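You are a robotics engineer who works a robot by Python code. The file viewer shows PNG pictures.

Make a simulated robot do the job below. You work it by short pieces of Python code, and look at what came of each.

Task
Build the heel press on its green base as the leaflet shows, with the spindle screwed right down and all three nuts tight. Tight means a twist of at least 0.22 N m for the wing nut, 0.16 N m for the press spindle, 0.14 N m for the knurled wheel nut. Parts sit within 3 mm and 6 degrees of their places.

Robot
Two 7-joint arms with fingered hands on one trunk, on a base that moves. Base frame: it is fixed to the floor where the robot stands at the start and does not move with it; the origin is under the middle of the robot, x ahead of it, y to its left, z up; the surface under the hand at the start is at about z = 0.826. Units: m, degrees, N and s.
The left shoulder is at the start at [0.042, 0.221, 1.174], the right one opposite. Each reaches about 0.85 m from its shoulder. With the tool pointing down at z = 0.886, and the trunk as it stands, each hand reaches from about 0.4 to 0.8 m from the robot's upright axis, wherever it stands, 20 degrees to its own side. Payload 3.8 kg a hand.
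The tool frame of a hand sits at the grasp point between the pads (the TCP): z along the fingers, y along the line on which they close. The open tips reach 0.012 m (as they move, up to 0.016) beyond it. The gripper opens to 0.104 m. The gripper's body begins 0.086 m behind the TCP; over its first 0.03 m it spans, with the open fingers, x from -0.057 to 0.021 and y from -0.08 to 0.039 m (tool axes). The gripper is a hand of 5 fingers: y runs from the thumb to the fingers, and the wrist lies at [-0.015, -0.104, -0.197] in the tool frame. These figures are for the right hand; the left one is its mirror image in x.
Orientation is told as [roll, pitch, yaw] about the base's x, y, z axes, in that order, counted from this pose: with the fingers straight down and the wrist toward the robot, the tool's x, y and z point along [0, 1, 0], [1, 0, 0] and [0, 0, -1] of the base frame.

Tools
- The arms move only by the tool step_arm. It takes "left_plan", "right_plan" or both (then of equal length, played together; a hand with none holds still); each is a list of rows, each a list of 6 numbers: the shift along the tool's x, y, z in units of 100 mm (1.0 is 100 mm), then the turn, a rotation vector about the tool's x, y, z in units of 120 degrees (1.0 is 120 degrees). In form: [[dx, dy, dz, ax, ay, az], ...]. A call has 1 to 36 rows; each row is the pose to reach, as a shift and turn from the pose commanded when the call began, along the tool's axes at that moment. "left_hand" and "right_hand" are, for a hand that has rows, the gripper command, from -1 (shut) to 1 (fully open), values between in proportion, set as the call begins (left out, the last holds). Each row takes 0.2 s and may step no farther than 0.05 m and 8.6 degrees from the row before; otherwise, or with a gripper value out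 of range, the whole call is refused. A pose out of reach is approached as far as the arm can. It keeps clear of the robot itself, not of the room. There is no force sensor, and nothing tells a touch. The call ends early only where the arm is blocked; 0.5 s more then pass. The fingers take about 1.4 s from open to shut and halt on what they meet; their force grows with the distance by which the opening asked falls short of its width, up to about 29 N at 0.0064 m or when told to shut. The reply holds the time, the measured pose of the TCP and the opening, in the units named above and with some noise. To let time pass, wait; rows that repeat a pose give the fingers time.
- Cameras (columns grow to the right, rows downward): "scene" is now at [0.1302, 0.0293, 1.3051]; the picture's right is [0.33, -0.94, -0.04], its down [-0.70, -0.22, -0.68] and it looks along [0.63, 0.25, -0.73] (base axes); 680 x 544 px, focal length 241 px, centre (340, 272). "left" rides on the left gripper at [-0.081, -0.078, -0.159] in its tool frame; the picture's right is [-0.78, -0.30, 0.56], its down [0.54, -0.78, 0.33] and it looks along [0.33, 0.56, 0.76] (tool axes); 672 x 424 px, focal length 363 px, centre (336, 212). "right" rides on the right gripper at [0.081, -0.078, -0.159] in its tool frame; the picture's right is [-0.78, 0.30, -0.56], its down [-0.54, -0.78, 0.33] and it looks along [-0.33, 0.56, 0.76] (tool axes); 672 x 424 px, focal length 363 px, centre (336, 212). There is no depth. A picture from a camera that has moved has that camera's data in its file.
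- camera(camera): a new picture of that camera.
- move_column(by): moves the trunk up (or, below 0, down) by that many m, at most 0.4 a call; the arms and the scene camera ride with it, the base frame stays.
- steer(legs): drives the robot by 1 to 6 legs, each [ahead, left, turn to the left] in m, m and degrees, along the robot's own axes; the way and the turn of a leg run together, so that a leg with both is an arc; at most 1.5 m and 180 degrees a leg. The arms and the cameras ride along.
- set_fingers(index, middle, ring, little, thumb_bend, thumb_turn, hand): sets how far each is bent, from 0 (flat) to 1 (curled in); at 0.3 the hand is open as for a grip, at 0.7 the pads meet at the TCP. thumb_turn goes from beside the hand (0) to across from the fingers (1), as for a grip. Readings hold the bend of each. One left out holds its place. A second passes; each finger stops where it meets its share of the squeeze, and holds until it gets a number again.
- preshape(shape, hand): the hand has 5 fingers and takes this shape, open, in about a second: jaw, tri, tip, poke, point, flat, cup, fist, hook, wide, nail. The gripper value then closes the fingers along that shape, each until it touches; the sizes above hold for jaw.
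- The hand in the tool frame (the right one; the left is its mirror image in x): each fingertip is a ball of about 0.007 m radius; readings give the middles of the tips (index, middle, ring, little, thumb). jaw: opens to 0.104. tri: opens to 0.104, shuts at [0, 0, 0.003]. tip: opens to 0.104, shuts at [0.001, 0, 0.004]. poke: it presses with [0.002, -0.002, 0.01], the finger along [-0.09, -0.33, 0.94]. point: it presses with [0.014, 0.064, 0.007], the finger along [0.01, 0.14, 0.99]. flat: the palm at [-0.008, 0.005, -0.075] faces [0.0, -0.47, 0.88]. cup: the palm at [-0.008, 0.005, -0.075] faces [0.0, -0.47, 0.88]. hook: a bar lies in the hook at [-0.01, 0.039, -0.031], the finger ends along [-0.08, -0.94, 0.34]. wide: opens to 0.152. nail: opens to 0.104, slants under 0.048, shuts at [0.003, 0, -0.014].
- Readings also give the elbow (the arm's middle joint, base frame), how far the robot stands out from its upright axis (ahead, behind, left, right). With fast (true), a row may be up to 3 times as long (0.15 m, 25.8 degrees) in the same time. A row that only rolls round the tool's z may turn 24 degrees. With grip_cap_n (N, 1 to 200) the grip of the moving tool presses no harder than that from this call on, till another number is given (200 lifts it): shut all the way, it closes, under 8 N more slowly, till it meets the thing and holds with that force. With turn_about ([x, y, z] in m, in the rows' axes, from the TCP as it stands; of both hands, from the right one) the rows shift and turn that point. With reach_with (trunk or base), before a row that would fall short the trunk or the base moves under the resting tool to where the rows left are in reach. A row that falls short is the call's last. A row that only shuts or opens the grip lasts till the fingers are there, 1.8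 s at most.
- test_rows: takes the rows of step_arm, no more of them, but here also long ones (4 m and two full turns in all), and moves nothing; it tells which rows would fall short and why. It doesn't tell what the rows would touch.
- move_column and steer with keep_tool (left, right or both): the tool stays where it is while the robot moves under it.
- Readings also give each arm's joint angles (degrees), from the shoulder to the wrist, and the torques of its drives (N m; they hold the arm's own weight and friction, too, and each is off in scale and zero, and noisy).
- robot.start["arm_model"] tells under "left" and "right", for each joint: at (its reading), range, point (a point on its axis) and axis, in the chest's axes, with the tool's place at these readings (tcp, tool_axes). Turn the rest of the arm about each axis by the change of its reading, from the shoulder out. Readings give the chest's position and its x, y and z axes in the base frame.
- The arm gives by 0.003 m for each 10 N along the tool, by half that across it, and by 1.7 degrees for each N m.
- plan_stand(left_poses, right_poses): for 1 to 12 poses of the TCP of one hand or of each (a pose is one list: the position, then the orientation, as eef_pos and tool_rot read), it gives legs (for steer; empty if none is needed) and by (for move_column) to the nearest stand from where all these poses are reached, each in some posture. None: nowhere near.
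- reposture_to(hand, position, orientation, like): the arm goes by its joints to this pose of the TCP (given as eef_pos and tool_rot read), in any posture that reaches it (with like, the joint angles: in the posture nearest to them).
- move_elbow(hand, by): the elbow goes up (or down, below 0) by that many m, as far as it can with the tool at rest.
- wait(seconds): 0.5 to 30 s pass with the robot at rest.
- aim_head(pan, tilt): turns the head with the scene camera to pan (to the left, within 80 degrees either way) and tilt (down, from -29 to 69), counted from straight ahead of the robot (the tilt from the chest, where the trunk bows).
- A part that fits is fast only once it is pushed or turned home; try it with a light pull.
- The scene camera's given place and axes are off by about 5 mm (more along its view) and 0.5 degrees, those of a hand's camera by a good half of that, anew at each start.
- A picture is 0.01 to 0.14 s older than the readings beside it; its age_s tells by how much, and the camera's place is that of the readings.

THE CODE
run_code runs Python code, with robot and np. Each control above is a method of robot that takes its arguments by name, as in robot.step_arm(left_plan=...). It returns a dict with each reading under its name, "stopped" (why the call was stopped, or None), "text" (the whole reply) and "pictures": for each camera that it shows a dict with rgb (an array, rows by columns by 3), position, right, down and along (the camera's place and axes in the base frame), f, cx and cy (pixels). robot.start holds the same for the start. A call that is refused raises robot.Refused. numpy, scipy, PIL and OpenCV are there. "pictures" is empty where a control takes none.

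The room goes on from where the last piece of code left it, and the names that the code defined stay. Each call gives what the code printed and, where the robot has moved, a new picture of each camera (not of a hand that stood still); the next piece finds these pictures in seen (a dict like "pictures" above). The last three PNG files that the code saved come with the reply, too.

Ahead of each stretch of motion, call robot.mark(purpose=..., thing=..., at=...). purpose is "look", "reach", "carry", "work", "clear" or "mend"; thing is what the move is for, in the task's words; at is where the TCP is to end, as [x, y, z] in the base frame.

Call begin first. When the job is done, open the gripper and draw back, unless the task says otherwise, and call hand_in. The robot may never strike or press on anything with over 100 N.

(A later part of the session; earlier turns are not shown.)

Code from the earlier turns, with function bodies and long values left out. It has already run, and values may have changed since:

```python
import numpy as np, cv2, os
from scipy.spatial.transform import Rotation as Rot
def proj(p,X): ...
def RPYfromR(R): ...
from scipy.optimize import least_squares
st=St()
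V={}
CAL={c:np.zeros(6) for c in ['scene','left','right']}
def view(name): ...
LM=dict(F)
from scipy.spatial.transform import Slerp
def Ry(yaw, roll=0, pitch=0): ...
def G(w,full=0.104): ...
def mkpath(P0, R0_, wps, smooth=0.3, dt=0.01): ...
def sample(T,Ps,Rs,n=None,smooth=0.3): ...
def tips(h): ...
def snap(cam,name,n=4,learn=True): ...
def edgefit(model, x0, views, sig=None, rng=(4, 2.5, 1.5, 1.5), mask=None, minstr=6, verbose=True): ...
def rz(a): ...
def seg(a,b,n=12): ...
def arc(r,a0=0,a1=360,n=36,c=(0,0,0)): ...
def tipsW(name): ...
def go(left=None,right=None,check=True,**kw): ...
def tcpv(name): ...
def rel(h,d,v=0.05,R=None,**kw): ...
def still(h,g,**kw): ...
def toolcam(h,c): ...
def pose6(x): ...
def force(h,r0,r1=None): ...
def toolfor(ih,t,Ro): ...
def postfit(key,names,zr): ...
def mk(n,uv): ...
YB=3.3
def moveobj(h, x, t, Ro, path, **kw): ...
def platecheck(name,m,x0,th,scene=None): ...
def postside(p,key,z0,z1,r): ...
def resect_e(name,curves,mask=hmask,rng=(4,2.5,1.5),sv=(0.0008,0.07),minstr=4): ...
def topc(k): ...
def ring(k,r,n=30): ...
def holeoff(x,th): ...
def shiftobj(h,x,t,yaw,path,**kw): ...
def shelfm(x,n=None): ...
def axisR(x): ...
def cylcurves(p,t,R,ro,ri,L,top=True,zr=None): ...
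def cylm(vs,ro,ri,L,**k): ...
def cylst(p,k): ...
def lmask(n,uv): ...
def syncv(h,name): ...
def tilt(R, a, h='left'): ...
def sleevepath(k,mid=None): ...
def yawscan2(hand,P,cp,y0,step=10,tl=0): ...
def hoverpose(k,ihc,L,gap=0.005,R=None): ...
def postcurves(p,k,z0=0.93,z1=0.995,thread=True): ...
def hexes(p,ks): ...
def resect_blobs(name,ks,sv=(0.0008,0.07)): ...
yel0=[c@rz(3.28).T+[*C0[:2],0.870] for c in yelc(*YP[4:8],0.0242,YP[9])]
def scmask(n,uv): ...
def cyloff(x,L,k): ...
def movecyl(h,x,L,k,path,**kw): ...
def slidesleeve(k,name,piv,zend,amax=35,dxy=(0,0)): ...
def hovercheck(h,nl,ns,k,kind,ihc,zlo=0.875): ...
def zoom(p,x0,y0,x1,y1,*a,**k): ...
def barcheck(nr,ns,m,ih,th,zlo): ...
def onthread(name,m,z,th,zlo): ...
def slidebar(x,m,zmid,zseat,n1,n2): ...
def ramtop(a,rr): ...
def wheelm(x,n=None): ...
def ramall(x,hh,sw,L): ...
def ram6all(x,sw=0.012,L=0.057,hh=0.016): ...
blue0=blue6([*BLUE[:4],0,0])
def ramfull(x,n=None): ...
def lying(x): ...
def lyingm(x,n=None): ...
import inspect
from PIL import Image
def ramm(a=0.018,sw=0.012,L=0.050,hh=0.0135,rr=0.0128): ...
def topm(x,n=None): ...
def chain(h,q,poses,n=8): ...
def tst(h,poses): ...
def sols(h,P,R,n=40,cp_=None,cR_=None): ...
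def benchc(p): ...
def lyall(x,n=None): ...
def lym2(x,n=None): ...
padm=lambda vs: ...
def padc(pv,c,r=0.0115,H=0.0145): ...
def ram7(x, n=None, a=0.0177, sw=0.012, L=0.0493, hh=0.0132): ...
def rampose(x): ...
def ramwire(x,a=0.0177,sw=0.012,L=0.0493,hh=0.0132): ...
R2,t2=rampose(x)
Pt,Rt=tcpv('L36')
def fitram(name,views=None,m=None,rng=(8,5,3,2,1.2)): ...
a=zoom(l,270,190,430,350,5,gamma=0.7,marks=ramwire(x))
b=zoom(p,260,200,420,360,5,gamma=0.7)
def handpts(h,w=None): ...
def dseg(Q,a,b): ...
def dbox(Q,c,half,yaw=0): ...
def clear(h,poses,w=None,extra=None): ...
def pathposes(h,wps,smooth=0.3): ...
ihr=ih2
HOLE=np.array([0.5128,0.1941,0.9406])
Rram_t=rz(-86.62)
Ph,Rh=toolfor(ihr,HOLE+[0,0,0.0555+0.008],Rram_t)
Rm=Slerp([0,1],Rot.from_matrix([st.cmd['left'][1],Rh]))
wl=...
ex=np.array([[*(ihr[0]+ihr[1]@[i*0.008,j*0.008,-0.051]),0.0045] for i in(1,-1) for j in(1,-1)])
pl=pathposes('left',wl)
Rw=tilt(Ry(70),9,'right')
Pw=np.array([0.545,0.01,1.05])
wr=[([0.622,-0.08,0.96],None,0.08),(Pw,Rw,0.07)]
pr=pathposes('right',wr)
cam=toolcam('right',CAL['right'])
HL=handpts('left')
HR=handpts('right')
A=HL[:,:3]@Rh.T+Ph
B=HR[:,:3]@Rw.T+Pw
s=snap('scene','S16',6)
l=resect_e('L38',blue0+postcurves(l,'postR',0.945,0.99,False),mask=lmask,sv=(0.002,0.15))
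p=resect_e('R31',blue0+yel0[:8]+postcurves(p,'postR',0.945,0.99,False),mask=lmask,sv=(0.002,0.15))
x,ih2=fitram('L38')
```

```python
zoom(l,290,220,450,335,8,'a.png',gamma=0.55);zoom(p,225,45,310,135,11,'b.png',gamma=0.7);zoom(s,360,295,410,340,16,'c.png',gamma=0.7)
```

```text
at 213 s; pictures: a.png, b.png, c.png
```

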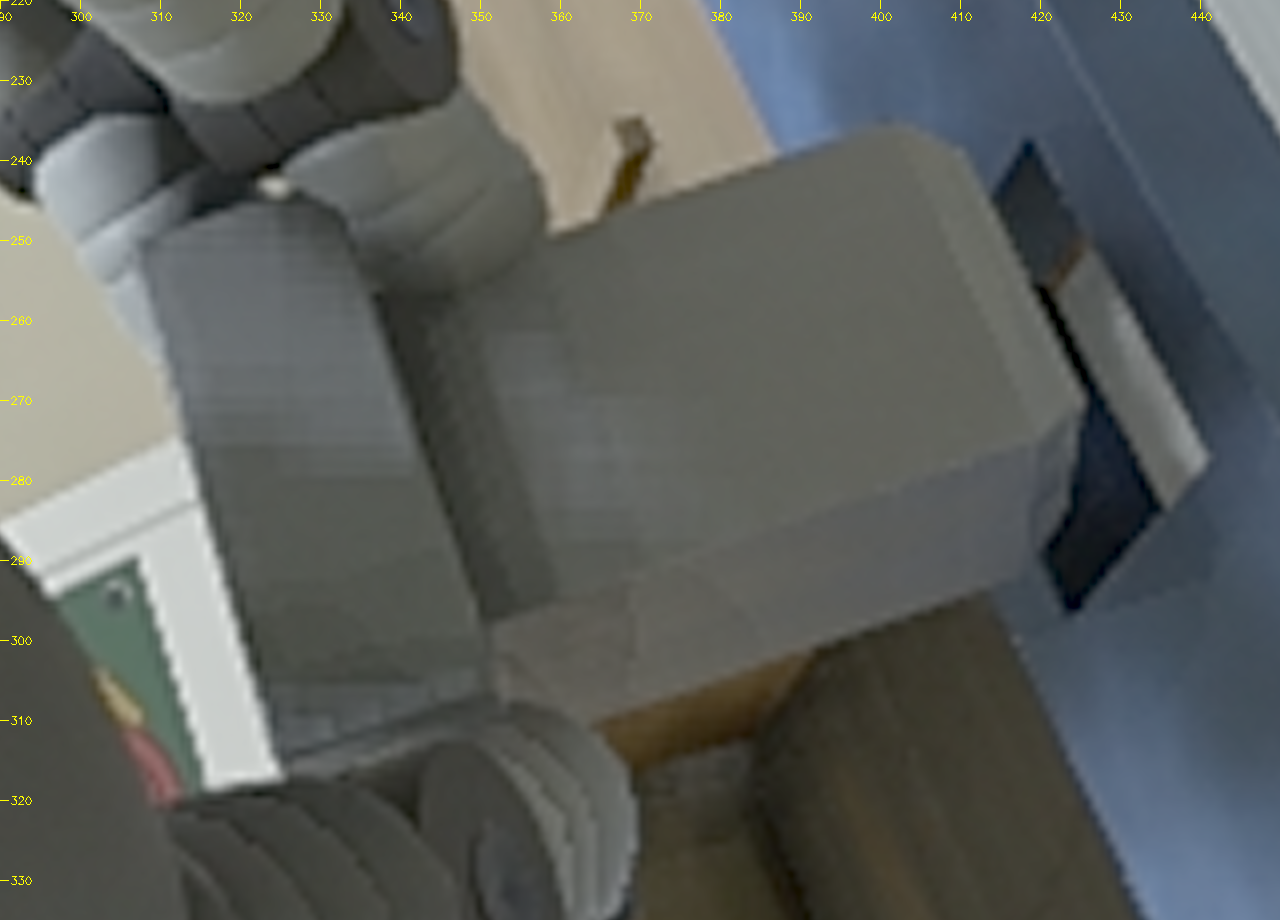

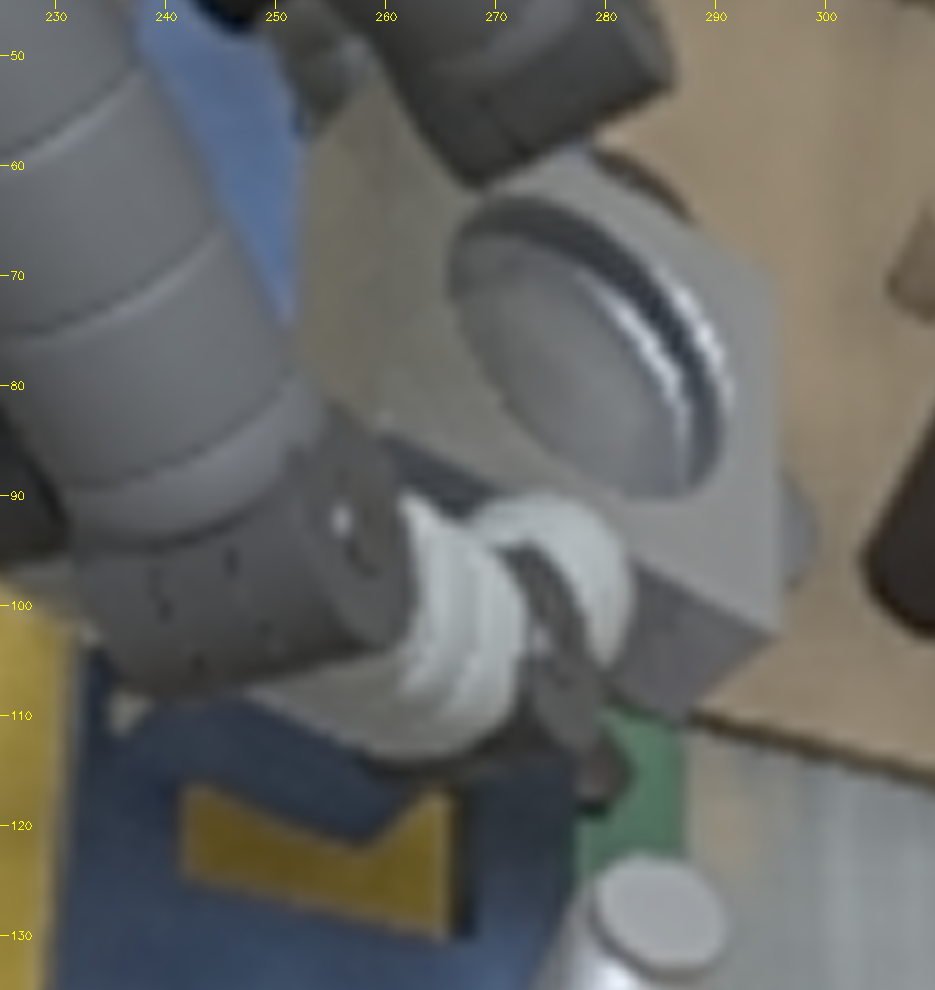

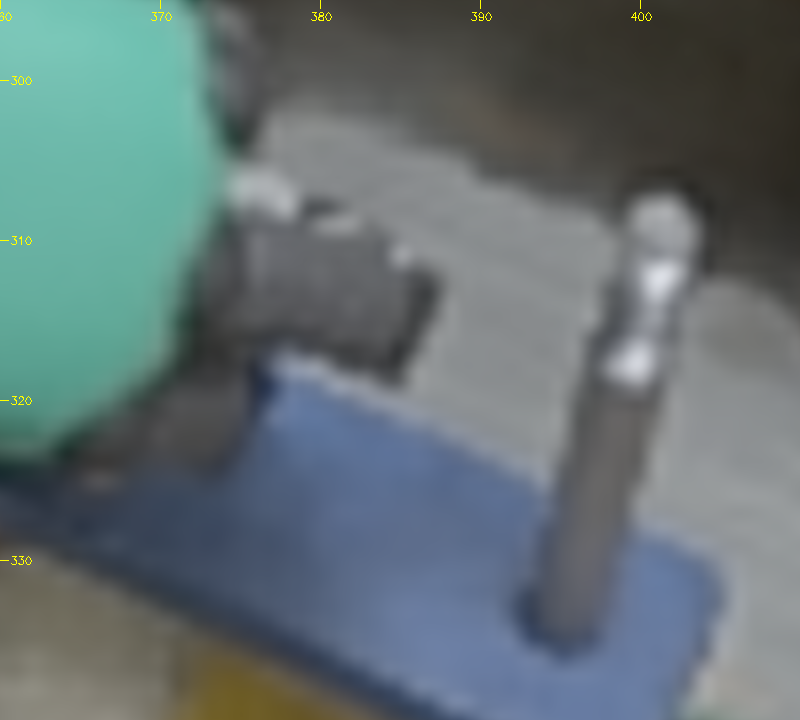

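```python
a_,sw_,L_,hh_=0.0177,0.012,0.0493,0.0132
obs=[(l,[a_,-a_,0],(308,251)),(l,[a_,-a_,-hh_],(331,244)),(l,[-a_,-a_,0],(324,312)),(l,[-a_,-a_,-hh_],(351,304)),(l,[sw_,-sw_,-L_],(401,235.5)),(l,[-sw_,-sw_,-L_],(419,274.5)),(l,[-sw_,sw_,-L_],(418,292)),
     (p,[a_,a_,0],(295.5,102.5)),(p,[a_,a_,-hh_],(286,110.5)),(p,[-a_,a_,0],(295.5,71)),(p,[0,0,0],(278,76.5))]
st.Rram=Rram_t
def f(x):
    R,t=rampose(x);return np.concatenate([proj(v,R@np.array(X)+t)-uv for v,X,uv in obs])
so=least_squares(f,[0.515,0.194,1.0,0,20,0],x_scale=[.001]*3+[1]*3);x=so.x;print(np.round(x,4),np.round(so.fun,1))
def ram8(x,n):
    R,t=rampose(x);a,sw,L,hh=a_,sw_,L_,hh_
    if V[n]['cam']=='left':
        c=[seg([-a+.002,-a,0],[a-.002,-a,0],14),seg([-a+.002,-a,-hh],[a-.002,-a,-hh],10),seg([sw,-sw,-hh-.018],[sw,-sw,-L+.002],12),seg([-sw,-sw,-hh-.008],[-sw,-sw,-L+.002],12),seg([-sw,sw,-hh-.016],[-sw,sw,-L+.002],12),
           seg([-sw+.003,-sw+st.ch,-L-st.tp],[sw-.003,-sw+st.ch,-L-st.tp],10)]
    else:
        c=[arc(0.0128,n=30),seg([a,a,0],[-a,a,0],14)[1:-1],seg([a,a-.002,0],[a,0.008,0],5),seg([a,a,-.002],[a,a,-hh+.002],6),seg([-a,a-.002,0],[-a,0.008,0],5)]
    return [q@R.T+t for q in c]
R,t=rampose(x)
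# taper
def g(y): 
    c,tp=y;return np.r_[proj(l,R@np.array([sw_-c,-sw_+c,-L_-tp])+t)-[410,239],proj(l,R@np.array([-sw_+c,-sw_+c,-L_-tp])+t)-[425.5,270]]
y=least_squares(g,[0.002,0.004],x_scale=0.001);print('taper',y.x,y.fun);st.ch,st.tp=y.x
x=edgefit(ram8,x,{'L38':l,'R31':p},sig=[.002,.002,.002,3,3,3],rng=(2.5,1.5,1.2),minstr=3)
R2,t2=rampose(x);print('tips',np.round((tipsW('L38')[[0,1,4]]-t2)@R2*1000,1),'end',np.round(t2+R2@[0,0,-L_-st.tp]-HOLE,4))
a=zoom(l,290,220,450,335,6,gamma=0.55,marks=ramwire(x));b=zoom(p,215,30,310,145,6,gamma=0.7,marks=ramwire(x))
Image.fromarray(np.hstack([a,b])).save('a.png');xr=x.copy()
```

```text
[ 0.518   0.1926  0.9989  2.4389 18.4622  2.987 ] [-1.  -1.   0.2 -2.   0.   1.6  0.2  0.5  0.2 -0.9  0.6 -0.3  0.4  0.8
  0.8  0.3  0.9 -0.  -0.4 -0.9  0.9  0.4]
taper [0.00254318 0.00398132] [ 0.21562611 -0.46895532 -0.54918749 -0.59149082]
fit [ 0.5177  0.1926  0.999   1.9364 18.5111  0.8127] n {'L38': 68, 'R31': 58} med 0.22
tips [[ 15.8  -8.3 -19.9]
 [ 21.8  -1.9  -2.6]
 [-23.7  -5.1 -10.7]] end [-0.012   0.0001  0.0079]
at 213 s; pictures: a.png
```

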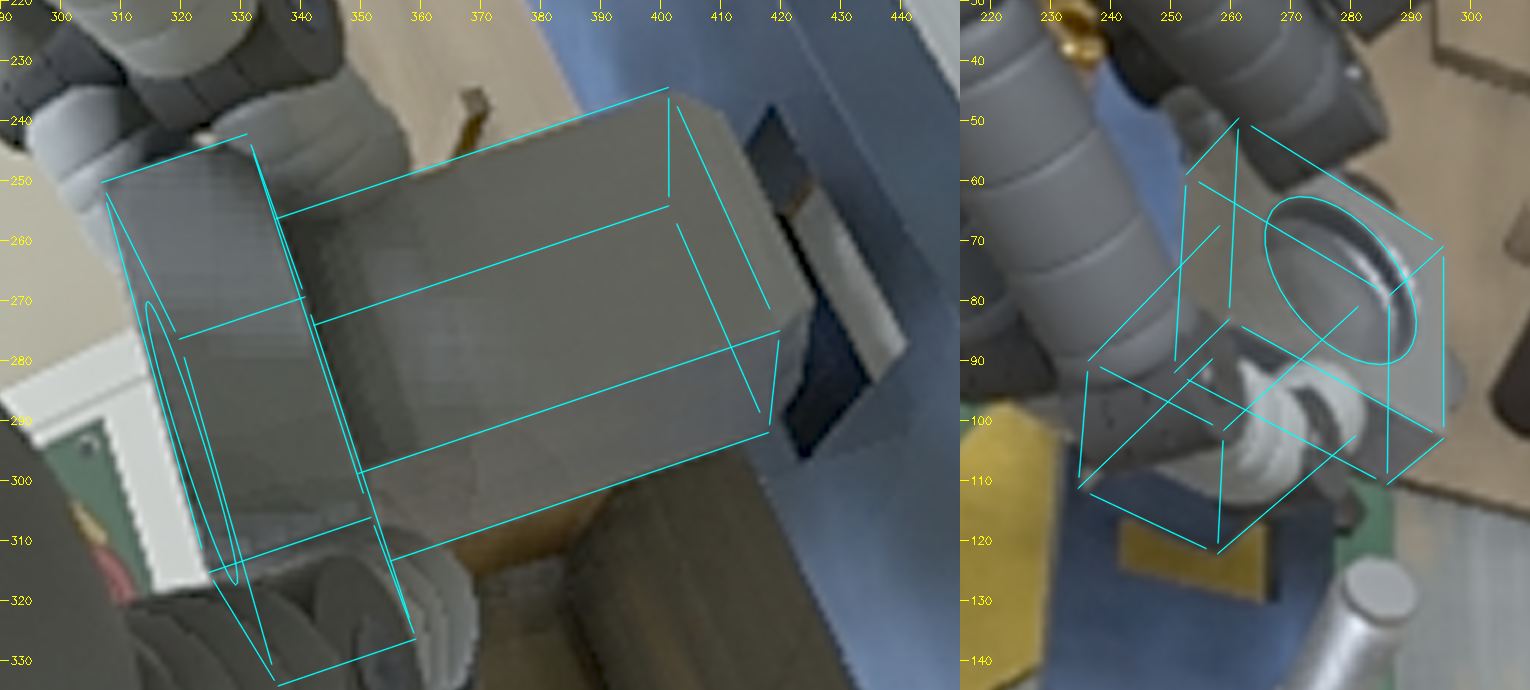

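```python
def moveram(x,t,Rt_,v,om=20):
    R2,t2=rampose(x);P0,Rc0=st.cmd['left'];Pt=st.Ptrue['left'];dR=Rt_@R2.T
    return (np.array(t)+dR@(Pt-t2)+(P0-Pt),dR@Rc0,v,om)
Pt,Rt=tcpv('L38');st.Ptrue['left']=Pt;ihr=(Rt.T@(t2-Pt),Rt.T@R2);LT=L_+st.tp
w=moveram(xr,HOLE+[0,0,LT+0.004],Rram_t,0.02);print(w[0],RPYfromR(w[1]))
w0=moveram(xr,HOLE+[0.001,0,LT+0.007],Rram_t,0.02)
clear('left',pathposes('left',[w0,w]))
r=go(left=[w0,w]);tips('left')
def ramcheck(nl,nr):
    l=snap('left',nl);p=snap('right',nr)
    l=resect_e(nl,blue0+postcurves(l,'postR',0.945,0.99,False),mask=lmask,sv=(0.002,0.15))
    p=resect_e(nr,blue0+yel0[:8]+postcurves(p,'postR',0.945,0.99,False),mask=lmask,sv=(0.002,0.15))
    Pt,Rt=tcpv(nl);st.Ptrue['left']=Pt;st.Rram=Rram_t
    x0=[*(Pt+Rt@ihr[0]),*np.degrees(Rot.from_matrix(Rt@ihr[1]@Rram_t.T).as_rotvec())]
    x=edgefit(ram8,x0,{nl:l,nr:p},sig=[.003,.003,.003,4,4,4],rng=(4,2.5,1.5,1.2),minstr=3)
    R2,t2=rampose(x);print('tips',np.round((tipsW(nl)[[0,1,4]]-t2)@R2*1000,1).tolist(),'end',np.round(t2+R2@[0,0,-LT]-HOLE,4))
    u=proj(p,t2).astype(int)
    a=zoom(l,290,220,450,335,6,gamma=0.55,marks=ramwire(x)+blue0);b=zoom(p,u[0]-55,u[1]-45,u[0]+40,u[1]+70,6,gamma=0.7,marks=ramwire(x)+blue0)
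    Image.fromarray(np.hstack([a,b])).save('a.png');return x,(Rt.T@(t2-Pt),Rt.T@R2)
xr,ih2=ramcheck('L39','R32')
```

```text
[0.50559992 0.19514495 0.98799835] [ 64.07643861  -1.50447101 -86.14527468]
left clear mm (row,pt) {'postL': (36, 4, 21), 'postR': (37, 0, 8), 'blue': (31, 6, 0), 'shelf': (155, 0, 6), 'leaflet': (150, 0, 6)}
t=214.8 stopped=None
 left pos [0.5034 0.1971 0.9882] rot [63.9, -1.3, -86.0] w 0.0231 err(mm) [-2.2  2.   0.2] (deg) [0.2 0.2 0.1]
   q [40.5, 68.9, -74.2, 121.7, -0.1, -4.5, -13.6] tq [9.72, 4.07, 8.54, 4.0, -0.08, 0.95, 0.0] elbow [0.0781, 0.4718, 1.1958]
 TEXT: ["left joints allow a turn about the tool's z of: [0.0, -90.0]"]
left tri w 0.0231 bend [0.61, 0.57, 1.0, 1.0, 0.6, 1.0] tips [[-0.0088, 0.0185, 0.0039], [0.0104, 0.0242, 0.004], [0.0249, -0.005, -0.0653], [0.0372, -0.0052, -0.0703], [-0.0013, -0.0193, 0.0031]]
resect L39 [-2.61 -1.25  0.89] [ 0.09  0.24 -0.12]
resect R32 [-2.09  2.19  2.  ] [0.52 0.32 0.05]
fit [ 0.5131  0.195   0.9978 -1.452   0.3294  1.3031] n {'L39': 70, 'R32': 58} med 0.20
tips [[15.1, -8.2, -20.3], [20.9, 0.1, -3.1], [-22.7, -5.2, -13.1]] end [-0.     -0.0004  0.0039]
at 215 s; pictures: scene, left, a.png
```

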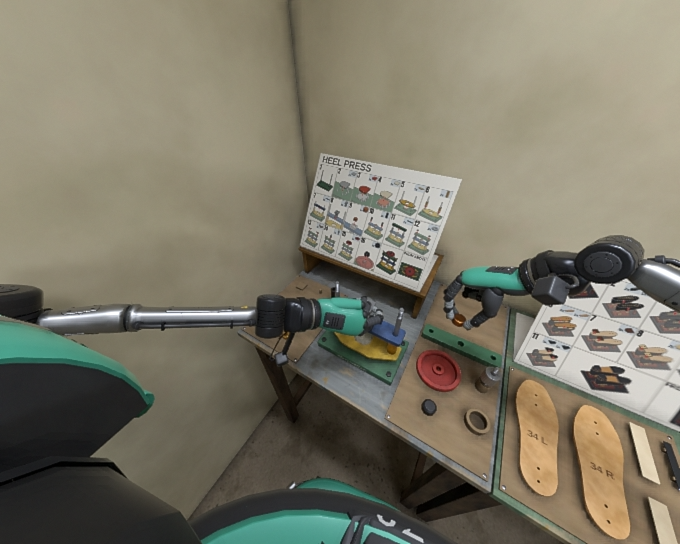

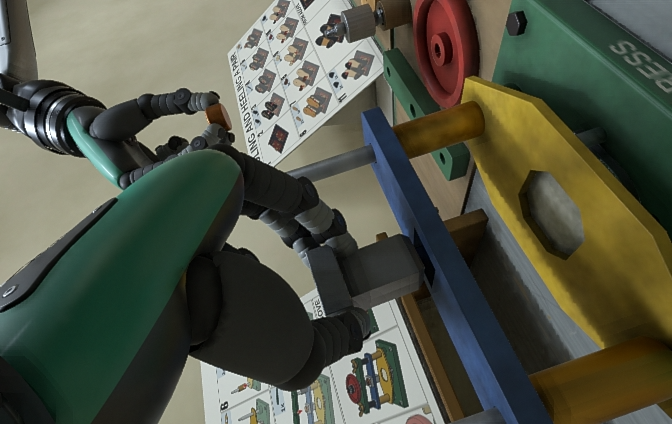

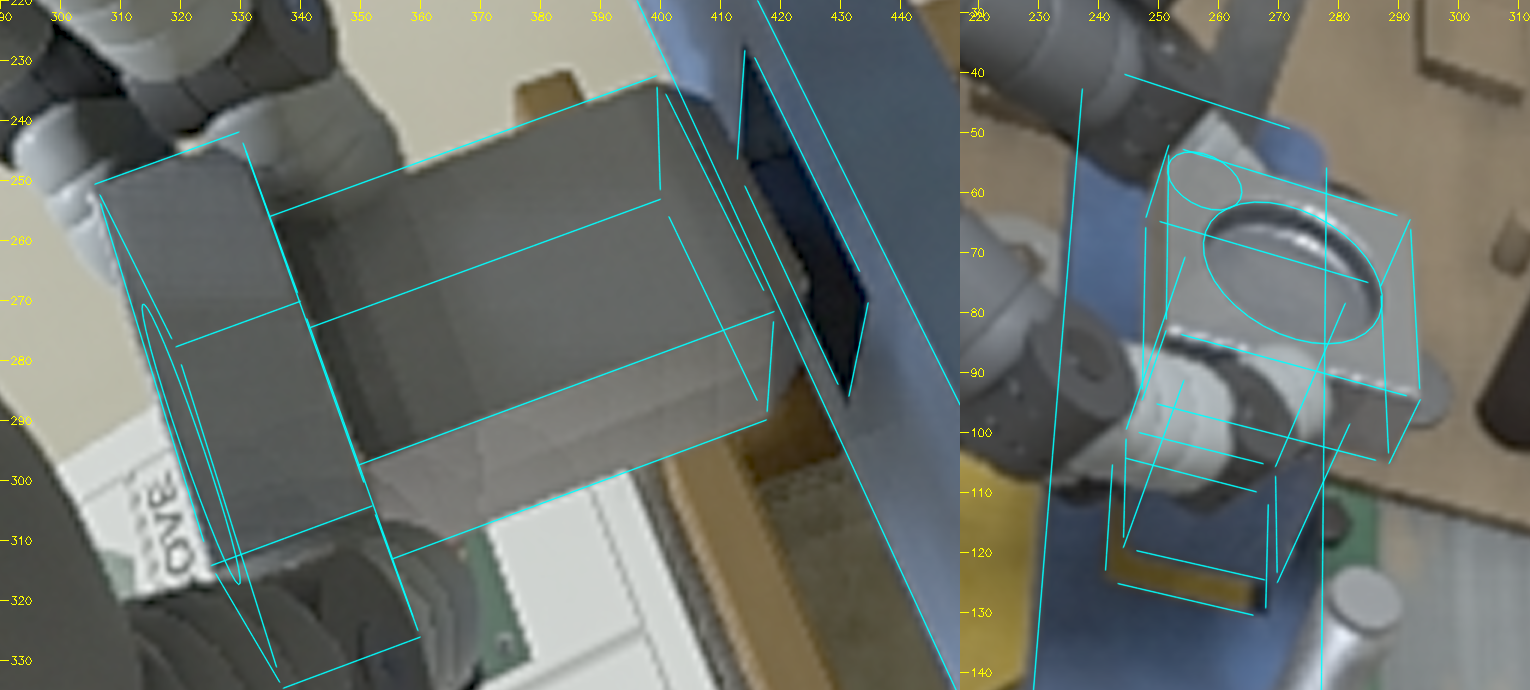

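```python
ihr=ih2;r0=dict(st.r)
robot.mark(purpose='carry',thing='ram',at=[0.5056,0.195,0.962])
ws=[moveram(xr,HOLE+[0,0,LT+dz],Rram_t,v) for dz,v in [(0.0,0.015),(-0.007,0.015),(-0.021,0.03)]]
clear('left',pathposes('left',ws))
r=go(left=ws);print(force('left',r0));tips('left')
xr,ih2=ramcheck('L40','R33')
```

```text
left clear mm (row,pt) {'postL': (38, 0, 21), 'postR': (44, 0, 8), 'blue': (5, 7, 0), 'shelf': (154, 7, 6), 'leaflet': (139, 7, 20)}
t=216.8 stopped=None
 left pos [0.5052 0.1952 0.9642] rot [64.3, 0.1, -87.3] w 0.0228 err(mm) [-0.2  0.6  1.1] (deg) [0.2 0.2 0.2]
   q [36.5, 66.5, -72.6, 118.2, -2.8, -2.7, -15.3] tq [9.91, 4.41, 8.58, 3.75, -0.02, 0.8, 0.0] elbow [0.0813, 0.4679, 1.1834]
 TEXT: ["left joints allow a turn about the tool's z of: [0.0, -100.0]"]
[ 0.  -0.6  0.1]
left tri w 0.0228 bend [0.61, 0.57, 1.0, 1.0, 0.61, 1.0] tips [[-0.0098, 0.0187, 0.0036], [0.007, 0.0234, 0.0044], [0.0249, -0.005, -0.0653], [0.0372, -0.0052, -0.0703], [0.0008, -0.0201, 0.003]]
resect L40 [-1.16 -0.62  0.05] [ 0.1   0.2  -0.08]
resect R33 [-1.47  1.23  1.53] [0.4  0.26 0.05]
fit [ 0.5133  0.1932  0.973   1.9264  1.8151 -0.5211] n {'L40': 47, 'R33': 58} med 0.26
tips [[17.3, -8.7, -19.5], [21.5, -1.2, -4.3], [-21.8, -4.8, -11.0]] end [-0.0012  0.0009 -0.0208]
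at 217 s; pictures: scene, left, a.png
```

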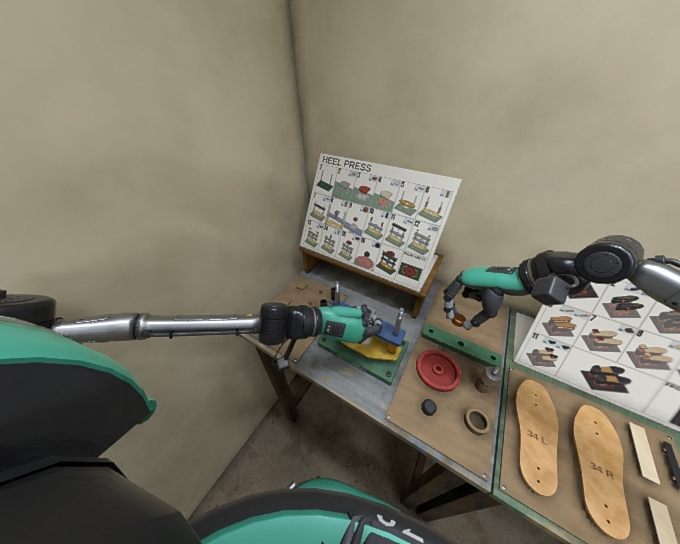

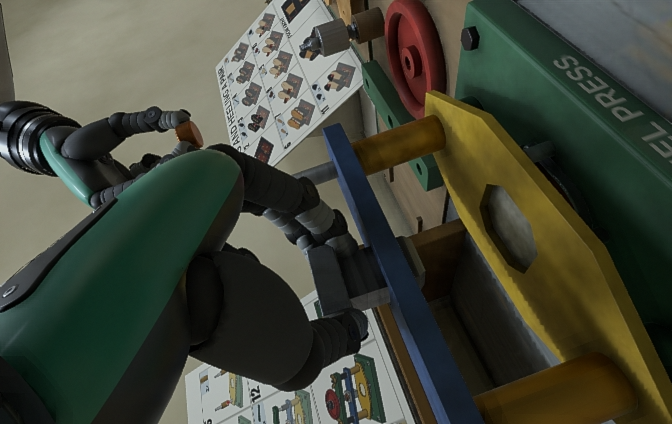

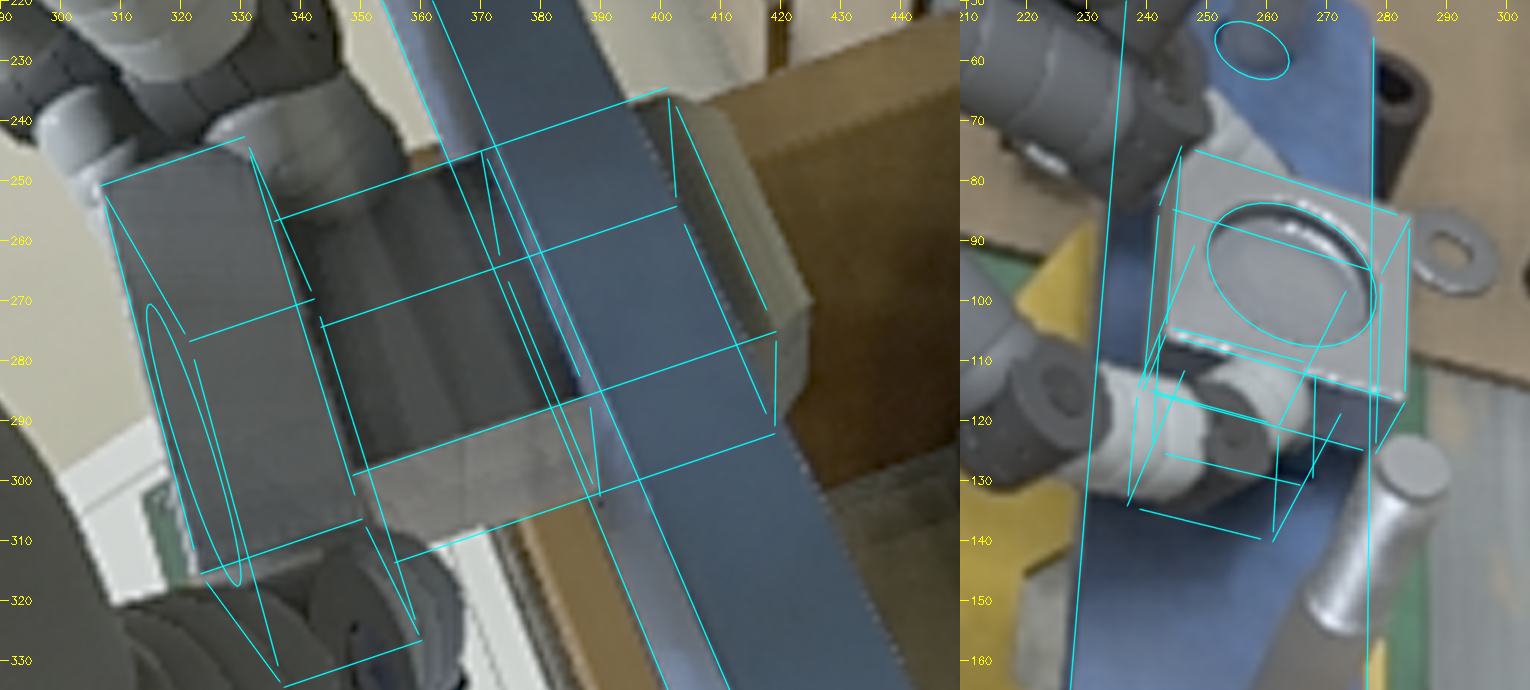

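```python
r=rel('left',[0,0,-0.003],0.015,quiet=True)
robot.mark(purpose='clear',thing='ram',at=[float(v) for v in st.cmd['left'][0]])
r=still('left',G(0.044));tips('left')
l=snap('left','L41');p=snap('right','R34')
l=resect_e('L41',blue0+postcurves(l,'postR',0.945,0.99,False),mask=lmask,sv=(0.002,0.15))
p=resect_e('R34',blue0+yel0[:8]+postcurves(p,'postR',0.945,0.99,False),mask=lmask,sv=(0.002,0.15))
xs=[*(HOLE+[0,0,hh_]),0,0,0]
a=zoom(l,290,200,480,335,5,gamma=0.55,marks=ramwire(xs));b=zoom(p,210,60,310,172.5+0,6,gamma=0.7,marks=ramwire(xs))
Image.fromarray(a).save('a.png');Image.fromarray(b).save('b.png')
```

```text
t=219.5 stopped=None
 left pos [0.5061 0.1956 0.9607] rot [64.3, 0.1, -87.3] w 0.0457 err(mm) [0.7 1.  0.6] (deg) [0.2 0.2 0.2]
   q [35.8, 66.1, -72.1, 117.9, -3.1, -2.6, -15.4] tq [8.63, 5.62, 7.07, 3.87, 0.09, 0.55, 0.07] elbow [0.0763, 0.4666, 1.1843]
 TEXT: ["left joints allow a turn about the tool's z of: [0.0, -100.0]"]
left tri w 0.0457 bend [0.53, 0.53, 0.96, 0.97, 0.52, 1.0] tips [[-0.0091, 0.0289, 0.0041], [0.0093, 0.0302, 0.004], [0.0249, -0.0064, -0.057], [0.037, -0.0071, -0.0628], [-0.0002, -0.0302, 0.0027]]
resect L41 [-1.86 -2.72  6.93] [ 0.06  0.14 -0.02]
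resect R34 [-1.55  1.13  0.88] [ 0.41  0.31 -0.04]
at 220 s; pictures: scene, left, a.png, b.png
```

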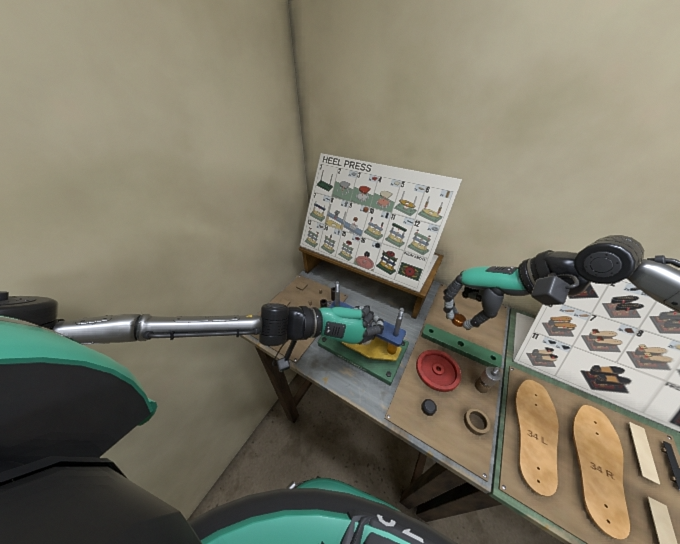

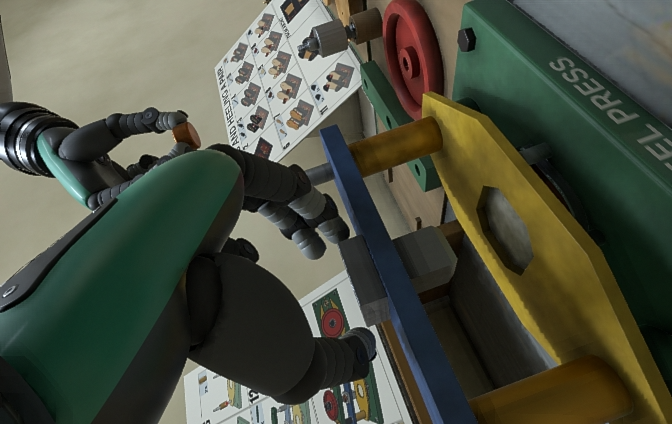

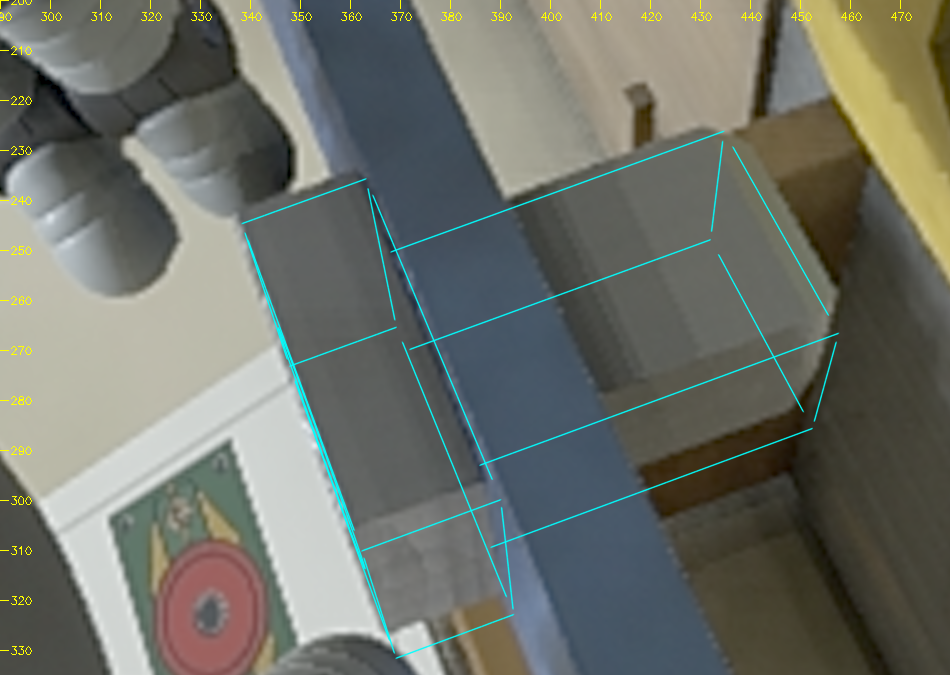

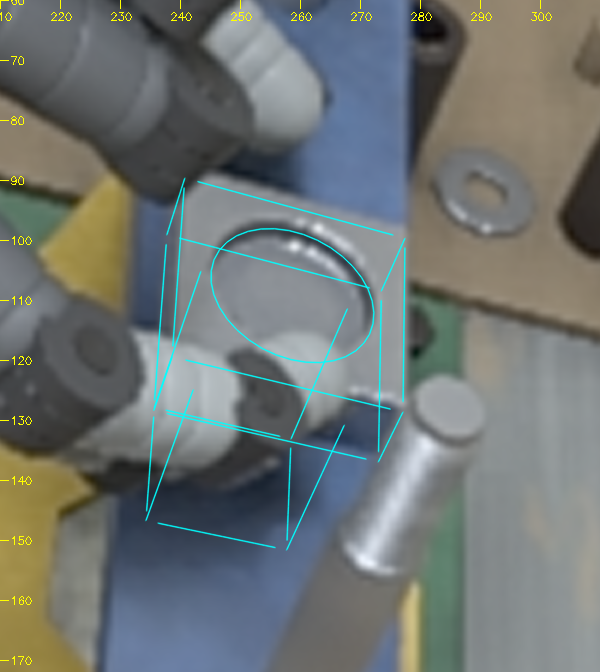

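```python
for t,c,r in st.log:
    if 85<t<150: print(t,{h:(np.round(c[h][0],4).tolist(),np.round(RPYfromR(c[h][1]),1).tolist(),r.get(h+'_width')) for h in c})
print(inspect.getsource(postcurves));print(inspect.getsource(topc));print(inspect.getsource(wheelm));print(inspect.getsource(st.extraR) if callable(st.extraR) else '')
```

```text
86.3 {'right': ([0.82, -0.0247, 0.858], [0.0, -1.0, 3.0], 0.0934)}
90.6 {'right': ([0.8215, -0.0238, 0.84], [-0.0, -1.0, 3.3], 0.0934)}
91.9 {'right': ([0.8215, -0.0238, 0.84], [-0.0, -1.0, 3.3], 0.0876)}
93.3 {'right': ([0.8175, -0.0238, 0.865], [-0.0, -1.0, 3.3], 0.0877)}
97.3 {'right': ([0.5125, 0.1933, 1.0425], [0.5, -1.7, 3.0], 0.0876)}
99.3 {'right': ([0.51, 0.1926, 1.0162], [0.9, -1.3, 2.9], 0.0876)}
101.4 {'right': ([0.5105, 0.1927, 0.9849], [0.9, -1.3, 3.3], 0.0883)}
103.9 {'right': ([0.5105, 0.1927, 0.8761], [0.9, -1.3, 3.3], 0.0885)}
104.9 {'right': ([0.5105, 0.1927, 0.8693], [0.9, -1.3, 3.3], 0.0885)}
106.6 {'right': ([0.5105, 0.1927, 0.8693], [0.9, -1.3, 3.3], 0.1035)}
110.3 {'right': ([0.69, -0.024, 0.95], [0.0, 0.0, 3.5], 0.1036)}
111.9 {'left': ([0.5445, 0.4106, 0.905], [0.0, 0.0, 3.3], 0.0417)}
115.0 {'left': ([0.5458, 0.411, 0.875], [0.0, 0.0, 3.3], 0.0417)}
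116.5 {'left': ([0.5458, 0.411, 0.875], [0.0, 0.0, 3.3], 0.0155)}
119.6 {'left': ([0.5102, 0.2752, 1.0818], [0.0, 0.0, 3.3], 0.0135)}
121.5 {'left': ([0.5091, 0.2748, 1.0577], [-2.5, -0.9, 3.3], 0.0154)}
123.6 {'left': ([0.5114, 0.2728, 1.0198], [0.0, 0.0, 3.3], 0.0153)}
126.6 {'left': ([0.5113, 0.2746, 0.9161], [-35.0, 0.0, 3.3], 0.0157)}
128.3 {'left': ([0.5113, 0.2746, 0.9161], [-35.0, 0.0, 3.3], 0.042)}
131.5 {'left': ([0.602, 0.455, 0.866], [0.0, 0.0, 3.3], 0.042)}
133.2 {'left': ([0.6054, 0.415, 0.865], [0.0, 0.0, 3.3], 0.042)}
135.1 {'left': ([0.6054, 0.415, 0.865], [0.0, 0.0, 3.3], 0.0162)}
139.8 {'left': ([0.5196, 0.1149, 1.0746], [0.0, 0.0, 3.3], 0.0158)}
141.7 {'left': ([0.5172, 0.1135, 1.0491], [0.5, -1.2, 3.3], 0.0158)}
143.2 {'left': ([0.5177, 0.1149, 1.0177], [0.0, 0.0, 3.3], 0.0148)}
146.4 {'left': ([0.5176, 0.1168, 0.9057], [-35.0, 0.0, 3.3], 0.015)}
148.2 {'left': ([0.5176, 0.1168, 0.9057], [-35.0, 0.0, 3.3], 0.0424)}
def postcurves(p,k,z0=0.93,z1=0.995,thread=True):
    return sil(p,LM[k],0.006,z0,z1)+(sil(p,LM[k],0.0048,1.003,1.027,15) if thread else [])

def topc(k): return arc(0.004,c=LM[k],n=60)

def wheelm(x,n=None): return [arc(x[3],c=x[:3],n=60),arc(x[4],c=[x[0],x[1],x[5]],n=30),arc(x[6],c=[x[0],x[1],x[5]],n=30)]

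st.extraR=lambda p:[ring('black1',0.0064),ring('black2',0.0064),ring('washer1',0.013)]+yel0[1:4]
at 220 s; pictures: none, as the robot has not moved
```

```python
p=view('R34');Pt,Rt=tcpv('R34')
ih0=tcpv('R29');c0=ih0[1].T@(np.array([0.615,-0.0895,0.8409+0.0012])-ih0[0]);ax0=ih0[1].T@np.array([0,0,1.])
def padm2(vs,r=0.0118,H=0.0145):
    def m(x,n):
        R=axisR(x);return cylcurves(vs[n],x[:3]-R@[0,0,0.0012],R,r,0,H-0.002)
    return m
vs={'R34':p};a0=Rt@ax0
x=edgefit(padm2(vs),[*(Pt+Rt@c0),np.degrees(-a0[1]),np.degrees(a0[0])],vs,sig=[.002,.002,.0007,4,4],rng=(3,2,1.2),mask=lmask)
ihp=(Rt.T@(x[:3]-Pt),Rt.T@axisR(x));print(c0,ihp[0])
zoom(p,285,235,385,335,8,'a.png',gamma=0.7,marks=padm2(vs)(x,'R34'))
RAMTOP=HOLE+[0,0,0.0138]
Rpp=tilt(Ry(35),9,'right')
# keep the pad's axis vertical
axw=Rpp@ihp[1][:,2];cr=np.cross(axw,[0,0,1]);Rpp=Rot.from_rotvec(cr).as_matrix()@Rpp;print(RPYfromR(Rpp))
Pp=RAMTOP+[0,0,0.0145+0.006]-Rpp@ihp[0]
P0,Rl0=st.cmd['left']
B2=LM['black2'];preB2=np.array([B2[0]+0.001,B2[1],0.90])
wl=[(P0-Rl0[:,2]*0.035+[0,0,0.005],tilt(Ry(-85),-55),0.07),([0.435,0.205,1.02],tilt(Ry(-70),-35),0.1),([0.43,0.31,1.03],tilt(Ry(-25),-10),0.14),([0.50,0.372,0.985],Ry(YB),0.14),([0.548,0.358,0.935],None,0.12),(preB2,None,0.07)]
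pl=pathposes('left',wl);print(len(pl));clear('left',pl)
q=np.array(st.r['left_joint angles'])
go(left=wl,test=True)
Pw,Rw=st.cmd['right']
wr=[([0.535,0.06,1.075],Slerp([0,1],Rot.from_matrix([Rw,Rpp]))(0.3).as_matrix(),0.022),([0.515,0.185,1.07],Rpp,0.1),(Pp+[0,0,0.03],Rpp,0.09),(Pp,Rpp,0.05)]
pr=sample(*mkpath(*st.cmd['right'],wr),n=len(pl));clear('right',pr)
def handhand(pl,pr):
    HL=handpts('left');HR=handpts('right');o=[]
    for (P,R),(Q,S) in zip(pl,pr):
        A=HL[:,:3]@R.T+P;B=HR[:,:3]@S.T+Q;o.append((np.linalg.norm(A[:,None]-B[None],axis=2)-HL[:,3,None]-HR[None,:,3]).min())
    print('hand-hand',np.round(np.array(o)*1000))
handhand(pl,pr);print(len(pathposes('right',wr)))
```

```text
fit [ 0.5435  0.0077  1.0504  7.1701 -4.0062] n {'R34': 44} med 0.10
[ 0.00092957 -0.00078041 -0.00176098] [ 0.00121413 -0.00269243 -0.00110508]
[10.40882871  7.55600708 35.09303573]
24
left clear mm (row,pt) {'postL': (7, 23, 28), 'postR': (36, 0, 7), 'blue': (5, 0, 0), 'shelf': (59, 23, 9), 'leaflet': (45, 22, 8)}
every row is in reach
left fingertips at the last pose, as now bent (base frame): [[0.578, 0.35, 0.896], [0.578, 0.368, 0.896], [0.542, 0.382, 0.957], [0.54, 0.394, 0.963], [0.519, 0.355, 0.897]]
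right clear mm (row,pt) {'postL': (50, 21, 2), 'postR': (26, 14, 20), 'blue': (18, 23, 6), 'shelf': (107, 23, 16), 'leaflet': (105, 23, 16)}
hand-hand [135. 133. 130. 129. 129. 129. 132. 137. 143. 150. 157. 161. 158. 151.
 127. 102.  83.  73.  65.  59.  57.  55.  54.  54.]
28
at 220 s; pictures: scene, a.png
```

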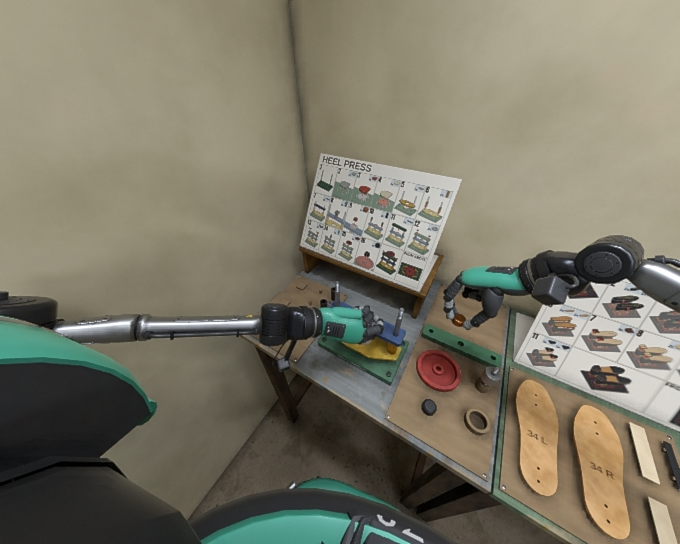

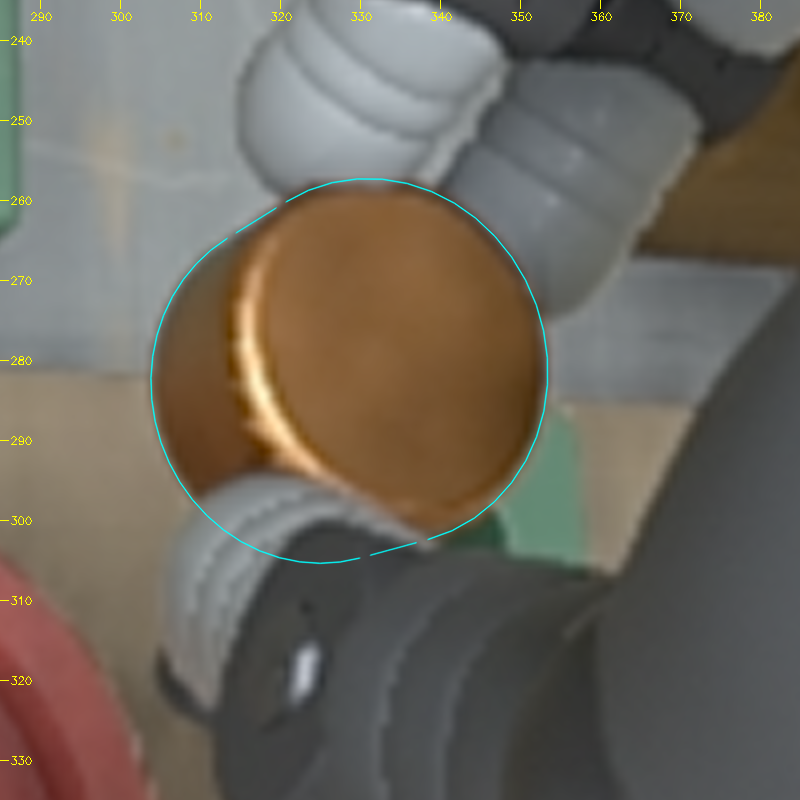

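```python
v29={'R29':view('R29')};x29=edgefit(padm2(v29),[0.615,-0.0895,0.842,0,0],v29,sig=[.002,.002,.0007,4,4],rng=(3,2,1.2),mask=lambda n,uv:lmask(n,uv)&(uv[:,0]+uv[:,1]>585))
vv={'R28':view('R28'),'R29':view('R29')}
x2=edgefit(lambda x,n:cylcurves(vv[n],x[:3]-[0,0,0.0012],np.eye(3),x[3],0,x[4]-0.002),[0.615,-0.0895,0.842,0.0118,0.0145],vv,sig=[.002,.002,.002,.001,.003],rng=(3,2,1.2),mask=lambda n,uv:lmask(n,uv)&((uv[:,0]+uv[:,1]>585)|(n=='R28')))
PADR,PADH=x2[3],x2[4]
x=edgefit(padm2(vs,PADR,PADH),[*(Pt+Rt@c0),np.degrees(-a0[1]),np.degrees(a0[0])],vs,sig=[.002,.002,.0007,2,2],rng=(3,2,1.2),mask=lmask)
ihp=(Rt.T@(x[:3]-Pt),Rt.T@axisR(x));print(c0,ihp[0],np.degrees([-a0[1],a0[0]]))
Rpp=tilt(Ry(35),9,'right');axw=Rpp@ihp[1][:,2];Rpp=Rot.from_rotvec(0.5*np.cross(axw,[0,0,1])).as_matrix()@Rpp;print(RPYfromR(Rpp))
Pp=RAMTOP+[0,0,PADH+0.006]-Rpp@ihp[0]
RB2=Ry(-20)
wl=[(P0-Rl0[:,2]*0.035+[0,0,0.005],tilt(Ry(-85),-55),0.07),([0.435,0.205,1.02],tilt(Ry(-70),-35),0.1),([0.43,0.31,1.03],tilt(Ry(-35),-10),0.14),([0.50,0.368,0.985],RB2,0.14),([0.548,0.358,0.935],None,0.12),(preB2,None,0.07)]
wr=[([0.535,0.06,1.075],Slerp([0,1],Rot.from_matrix([Rw,Rpp]))(0.3).as_matrix(),0.035),([0.515,0.185,1.07],Rpp,0.1),(Pp+[0,0,0.03],Rpp,0.09),(Pp,Rpp,0.05)]
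pl=pathposes('left',wl);pr=pathposes('right',wr);n=max(len(pl),len(pr));print(len(pl),len(pr))
pl=sample(*mkpath(*st.cmd['left'],wl),n=n);pr=sample(*mkpath(*st.cmd['right'],wr),n=n)
clear('left',pl);clear('right',pr);handhand(pl,pr)
go(left=wl,right=wr,test=True);
```

```text
fit [ 0.6137 -0.0918  0.8408 10.8096 -7.4828] n {'R29': 67} med 0.19
fit [ 0.6144 -0.0915  0.8438  0.0109  0.0151] n {'R28': 107, 'R29': 69} med 0.47
fit [0.5432 0.0087 1.0522 1.0378 2.0213] n {'R34': 46} med 0.12
[ 0.00092957 -0.00078041 -0.00176098] [ 0.00204339 -0.00181409 -0.0028422 ] [0.25869642 0.02948587]
[ 7.90853483 -0.11094351 35.00105675]
23 23
left clear mm (row,pt) {'postL': (24, 13, 2), 'postR': (36, 0, 7), 'blue': (5, 0, 0), 'shelf': (59, 22, 16), 'leaflet': (45, 21, 8)}
right clear mm (row,pt) {'postL': (50, 19, 2), 'postR': (21, 22, 25), 'blue': (20, 22, 6), 'shelf': (114, 22, 16), 'leaflet': (112, 22, 16)}
hand-hand [135. 131. 127. 125. 124. 122. 124. 128. 133. 131. 127. 124. 118. 110.
  96.  88.  85.  80.  76.  77.  79.  80.  80.]
every row is in reach
left fingertips at the last pose, as now bent (base frame): [[0.573, 0.339, 0.896], [0.58, 0.355, 0.896], [0.552, 0.383, 0.957], [0.555, 0.394, 0.963], [0.521, 0.367, 0.897]]
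right fingertips at the last pose, as now bent (base frame): [[0.521, 0.209, 0.971], [0.532, 0.196, 0.967], [0.531, 0.164, 1.033], [0.538, 0.153, 1.038], [0.5, 0.185, 0.969]]
at 220 s; pictures: scene
```

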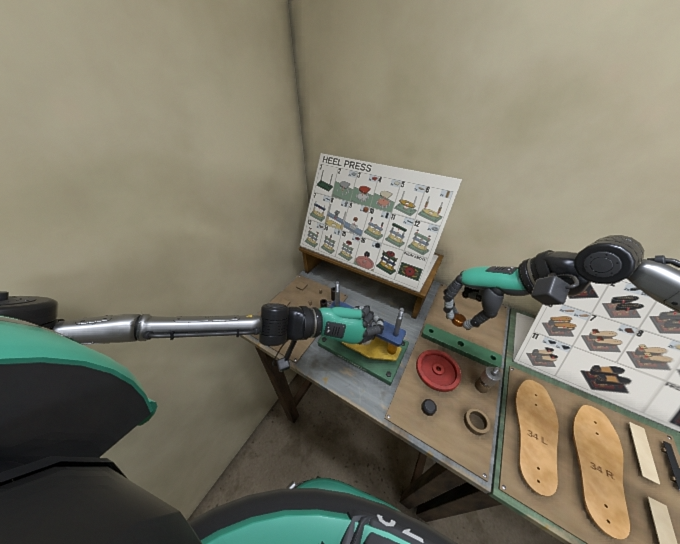

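```python
robot.mark(purpose='carry',thing='copper pad',at=[float(v) for v in Pp])
r=go(left=wl,right=wr);tips('right')
l=snap('left','L42');p=snap('right','R35');s=snap('scene','S17',6)
p=resect_e('R35',blue0+yel0[:8]+postcurves(p,'postL',0.945,0.99,False),mask=lmask,sv=(0.002,0.15))
xs=[*(HOLE+[0,0,0.0138]),0,0,0];st.Rram=Rram_t
Pt,Rt=tcpv('R35');vs={'R35':p}
x=edgefit(padm2(vs,PADR,PADH),[*(Pt+Rt@ihp[0]),0,0],vs,sig=[.002,.002,.0007,1,1],rng=(3,2,1.2),mask=lmask)
zoom(p,260,220,400,340,8,'a.png',gamma=0.7,marks=padm2(vs,PADR,PADH)(x,'R35')+ramwire(xs))
zoom(s,340,280,410,340,14,'b.png',gamma=0.7,marks=padm2({'s':s},PADR,PADH)(x,'s')+ramwire(xs)[:4])
```

```text
t=224.6 stopped=None
 left pos [0.5504 0.3557 0.8999] rot [0.0, 0.1, -20.0] w 0.0448 err(mm) [ 0.7 -0.2 -0.1] (deg) [ 0.   0.1 -0. ]
   q [75.8, 57.6, -101.7, 86.9, 86.0, -28.2, -5.6] tq [13.63, 2.26, 8.71, 0.13, 0.13, 0.8, 0.07] elbow [0.162, 0.4662, 1.2425]
 right pos [0.5155 0.193  0.973 ] rot [8.0, 0.0, 35.3] w 0.0174 err(mm) [ 0.3 -0.8  0.6] (deg) [0.  0.1 0.3]
   q [67.6, 19.3, -85.9, 97.6, 37.7, -64.4, 67.0] tq [21.83, -0.71, 11.91, 3.91, -0.53, 0.8, 0.18] elbow [0.4413, -0.2308, 1.1816]
 TEXT: ["left joints allow a turn about the tool's z of: [0.0, 0.0]", "right joints allow a turn about the tool's z of: [110.0, -130.0]"]
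right tri w 0.0174 bend [0.65, 0.64, 1.0, 1.0, 0.63, 1.0] tips [[0.0084, 0.0138, 0.0027], [-0.0089, 0.0151, 0.0039], [-0.025, -0.0035, -0.0646], [-0.0371, -0.0047, -0.0711], [0.0004, -0.0184, 0.0026]]
resect R35 [0.52 4.61 0.22] [ 0.82 -0.16  0.15]
fit [ 0.5121  0.1917  0.9762 -4.1082  0.4028] n {'R35': 60} med 0.40
at 225 s; pictures: scene, right, left, a.png, b.png
```

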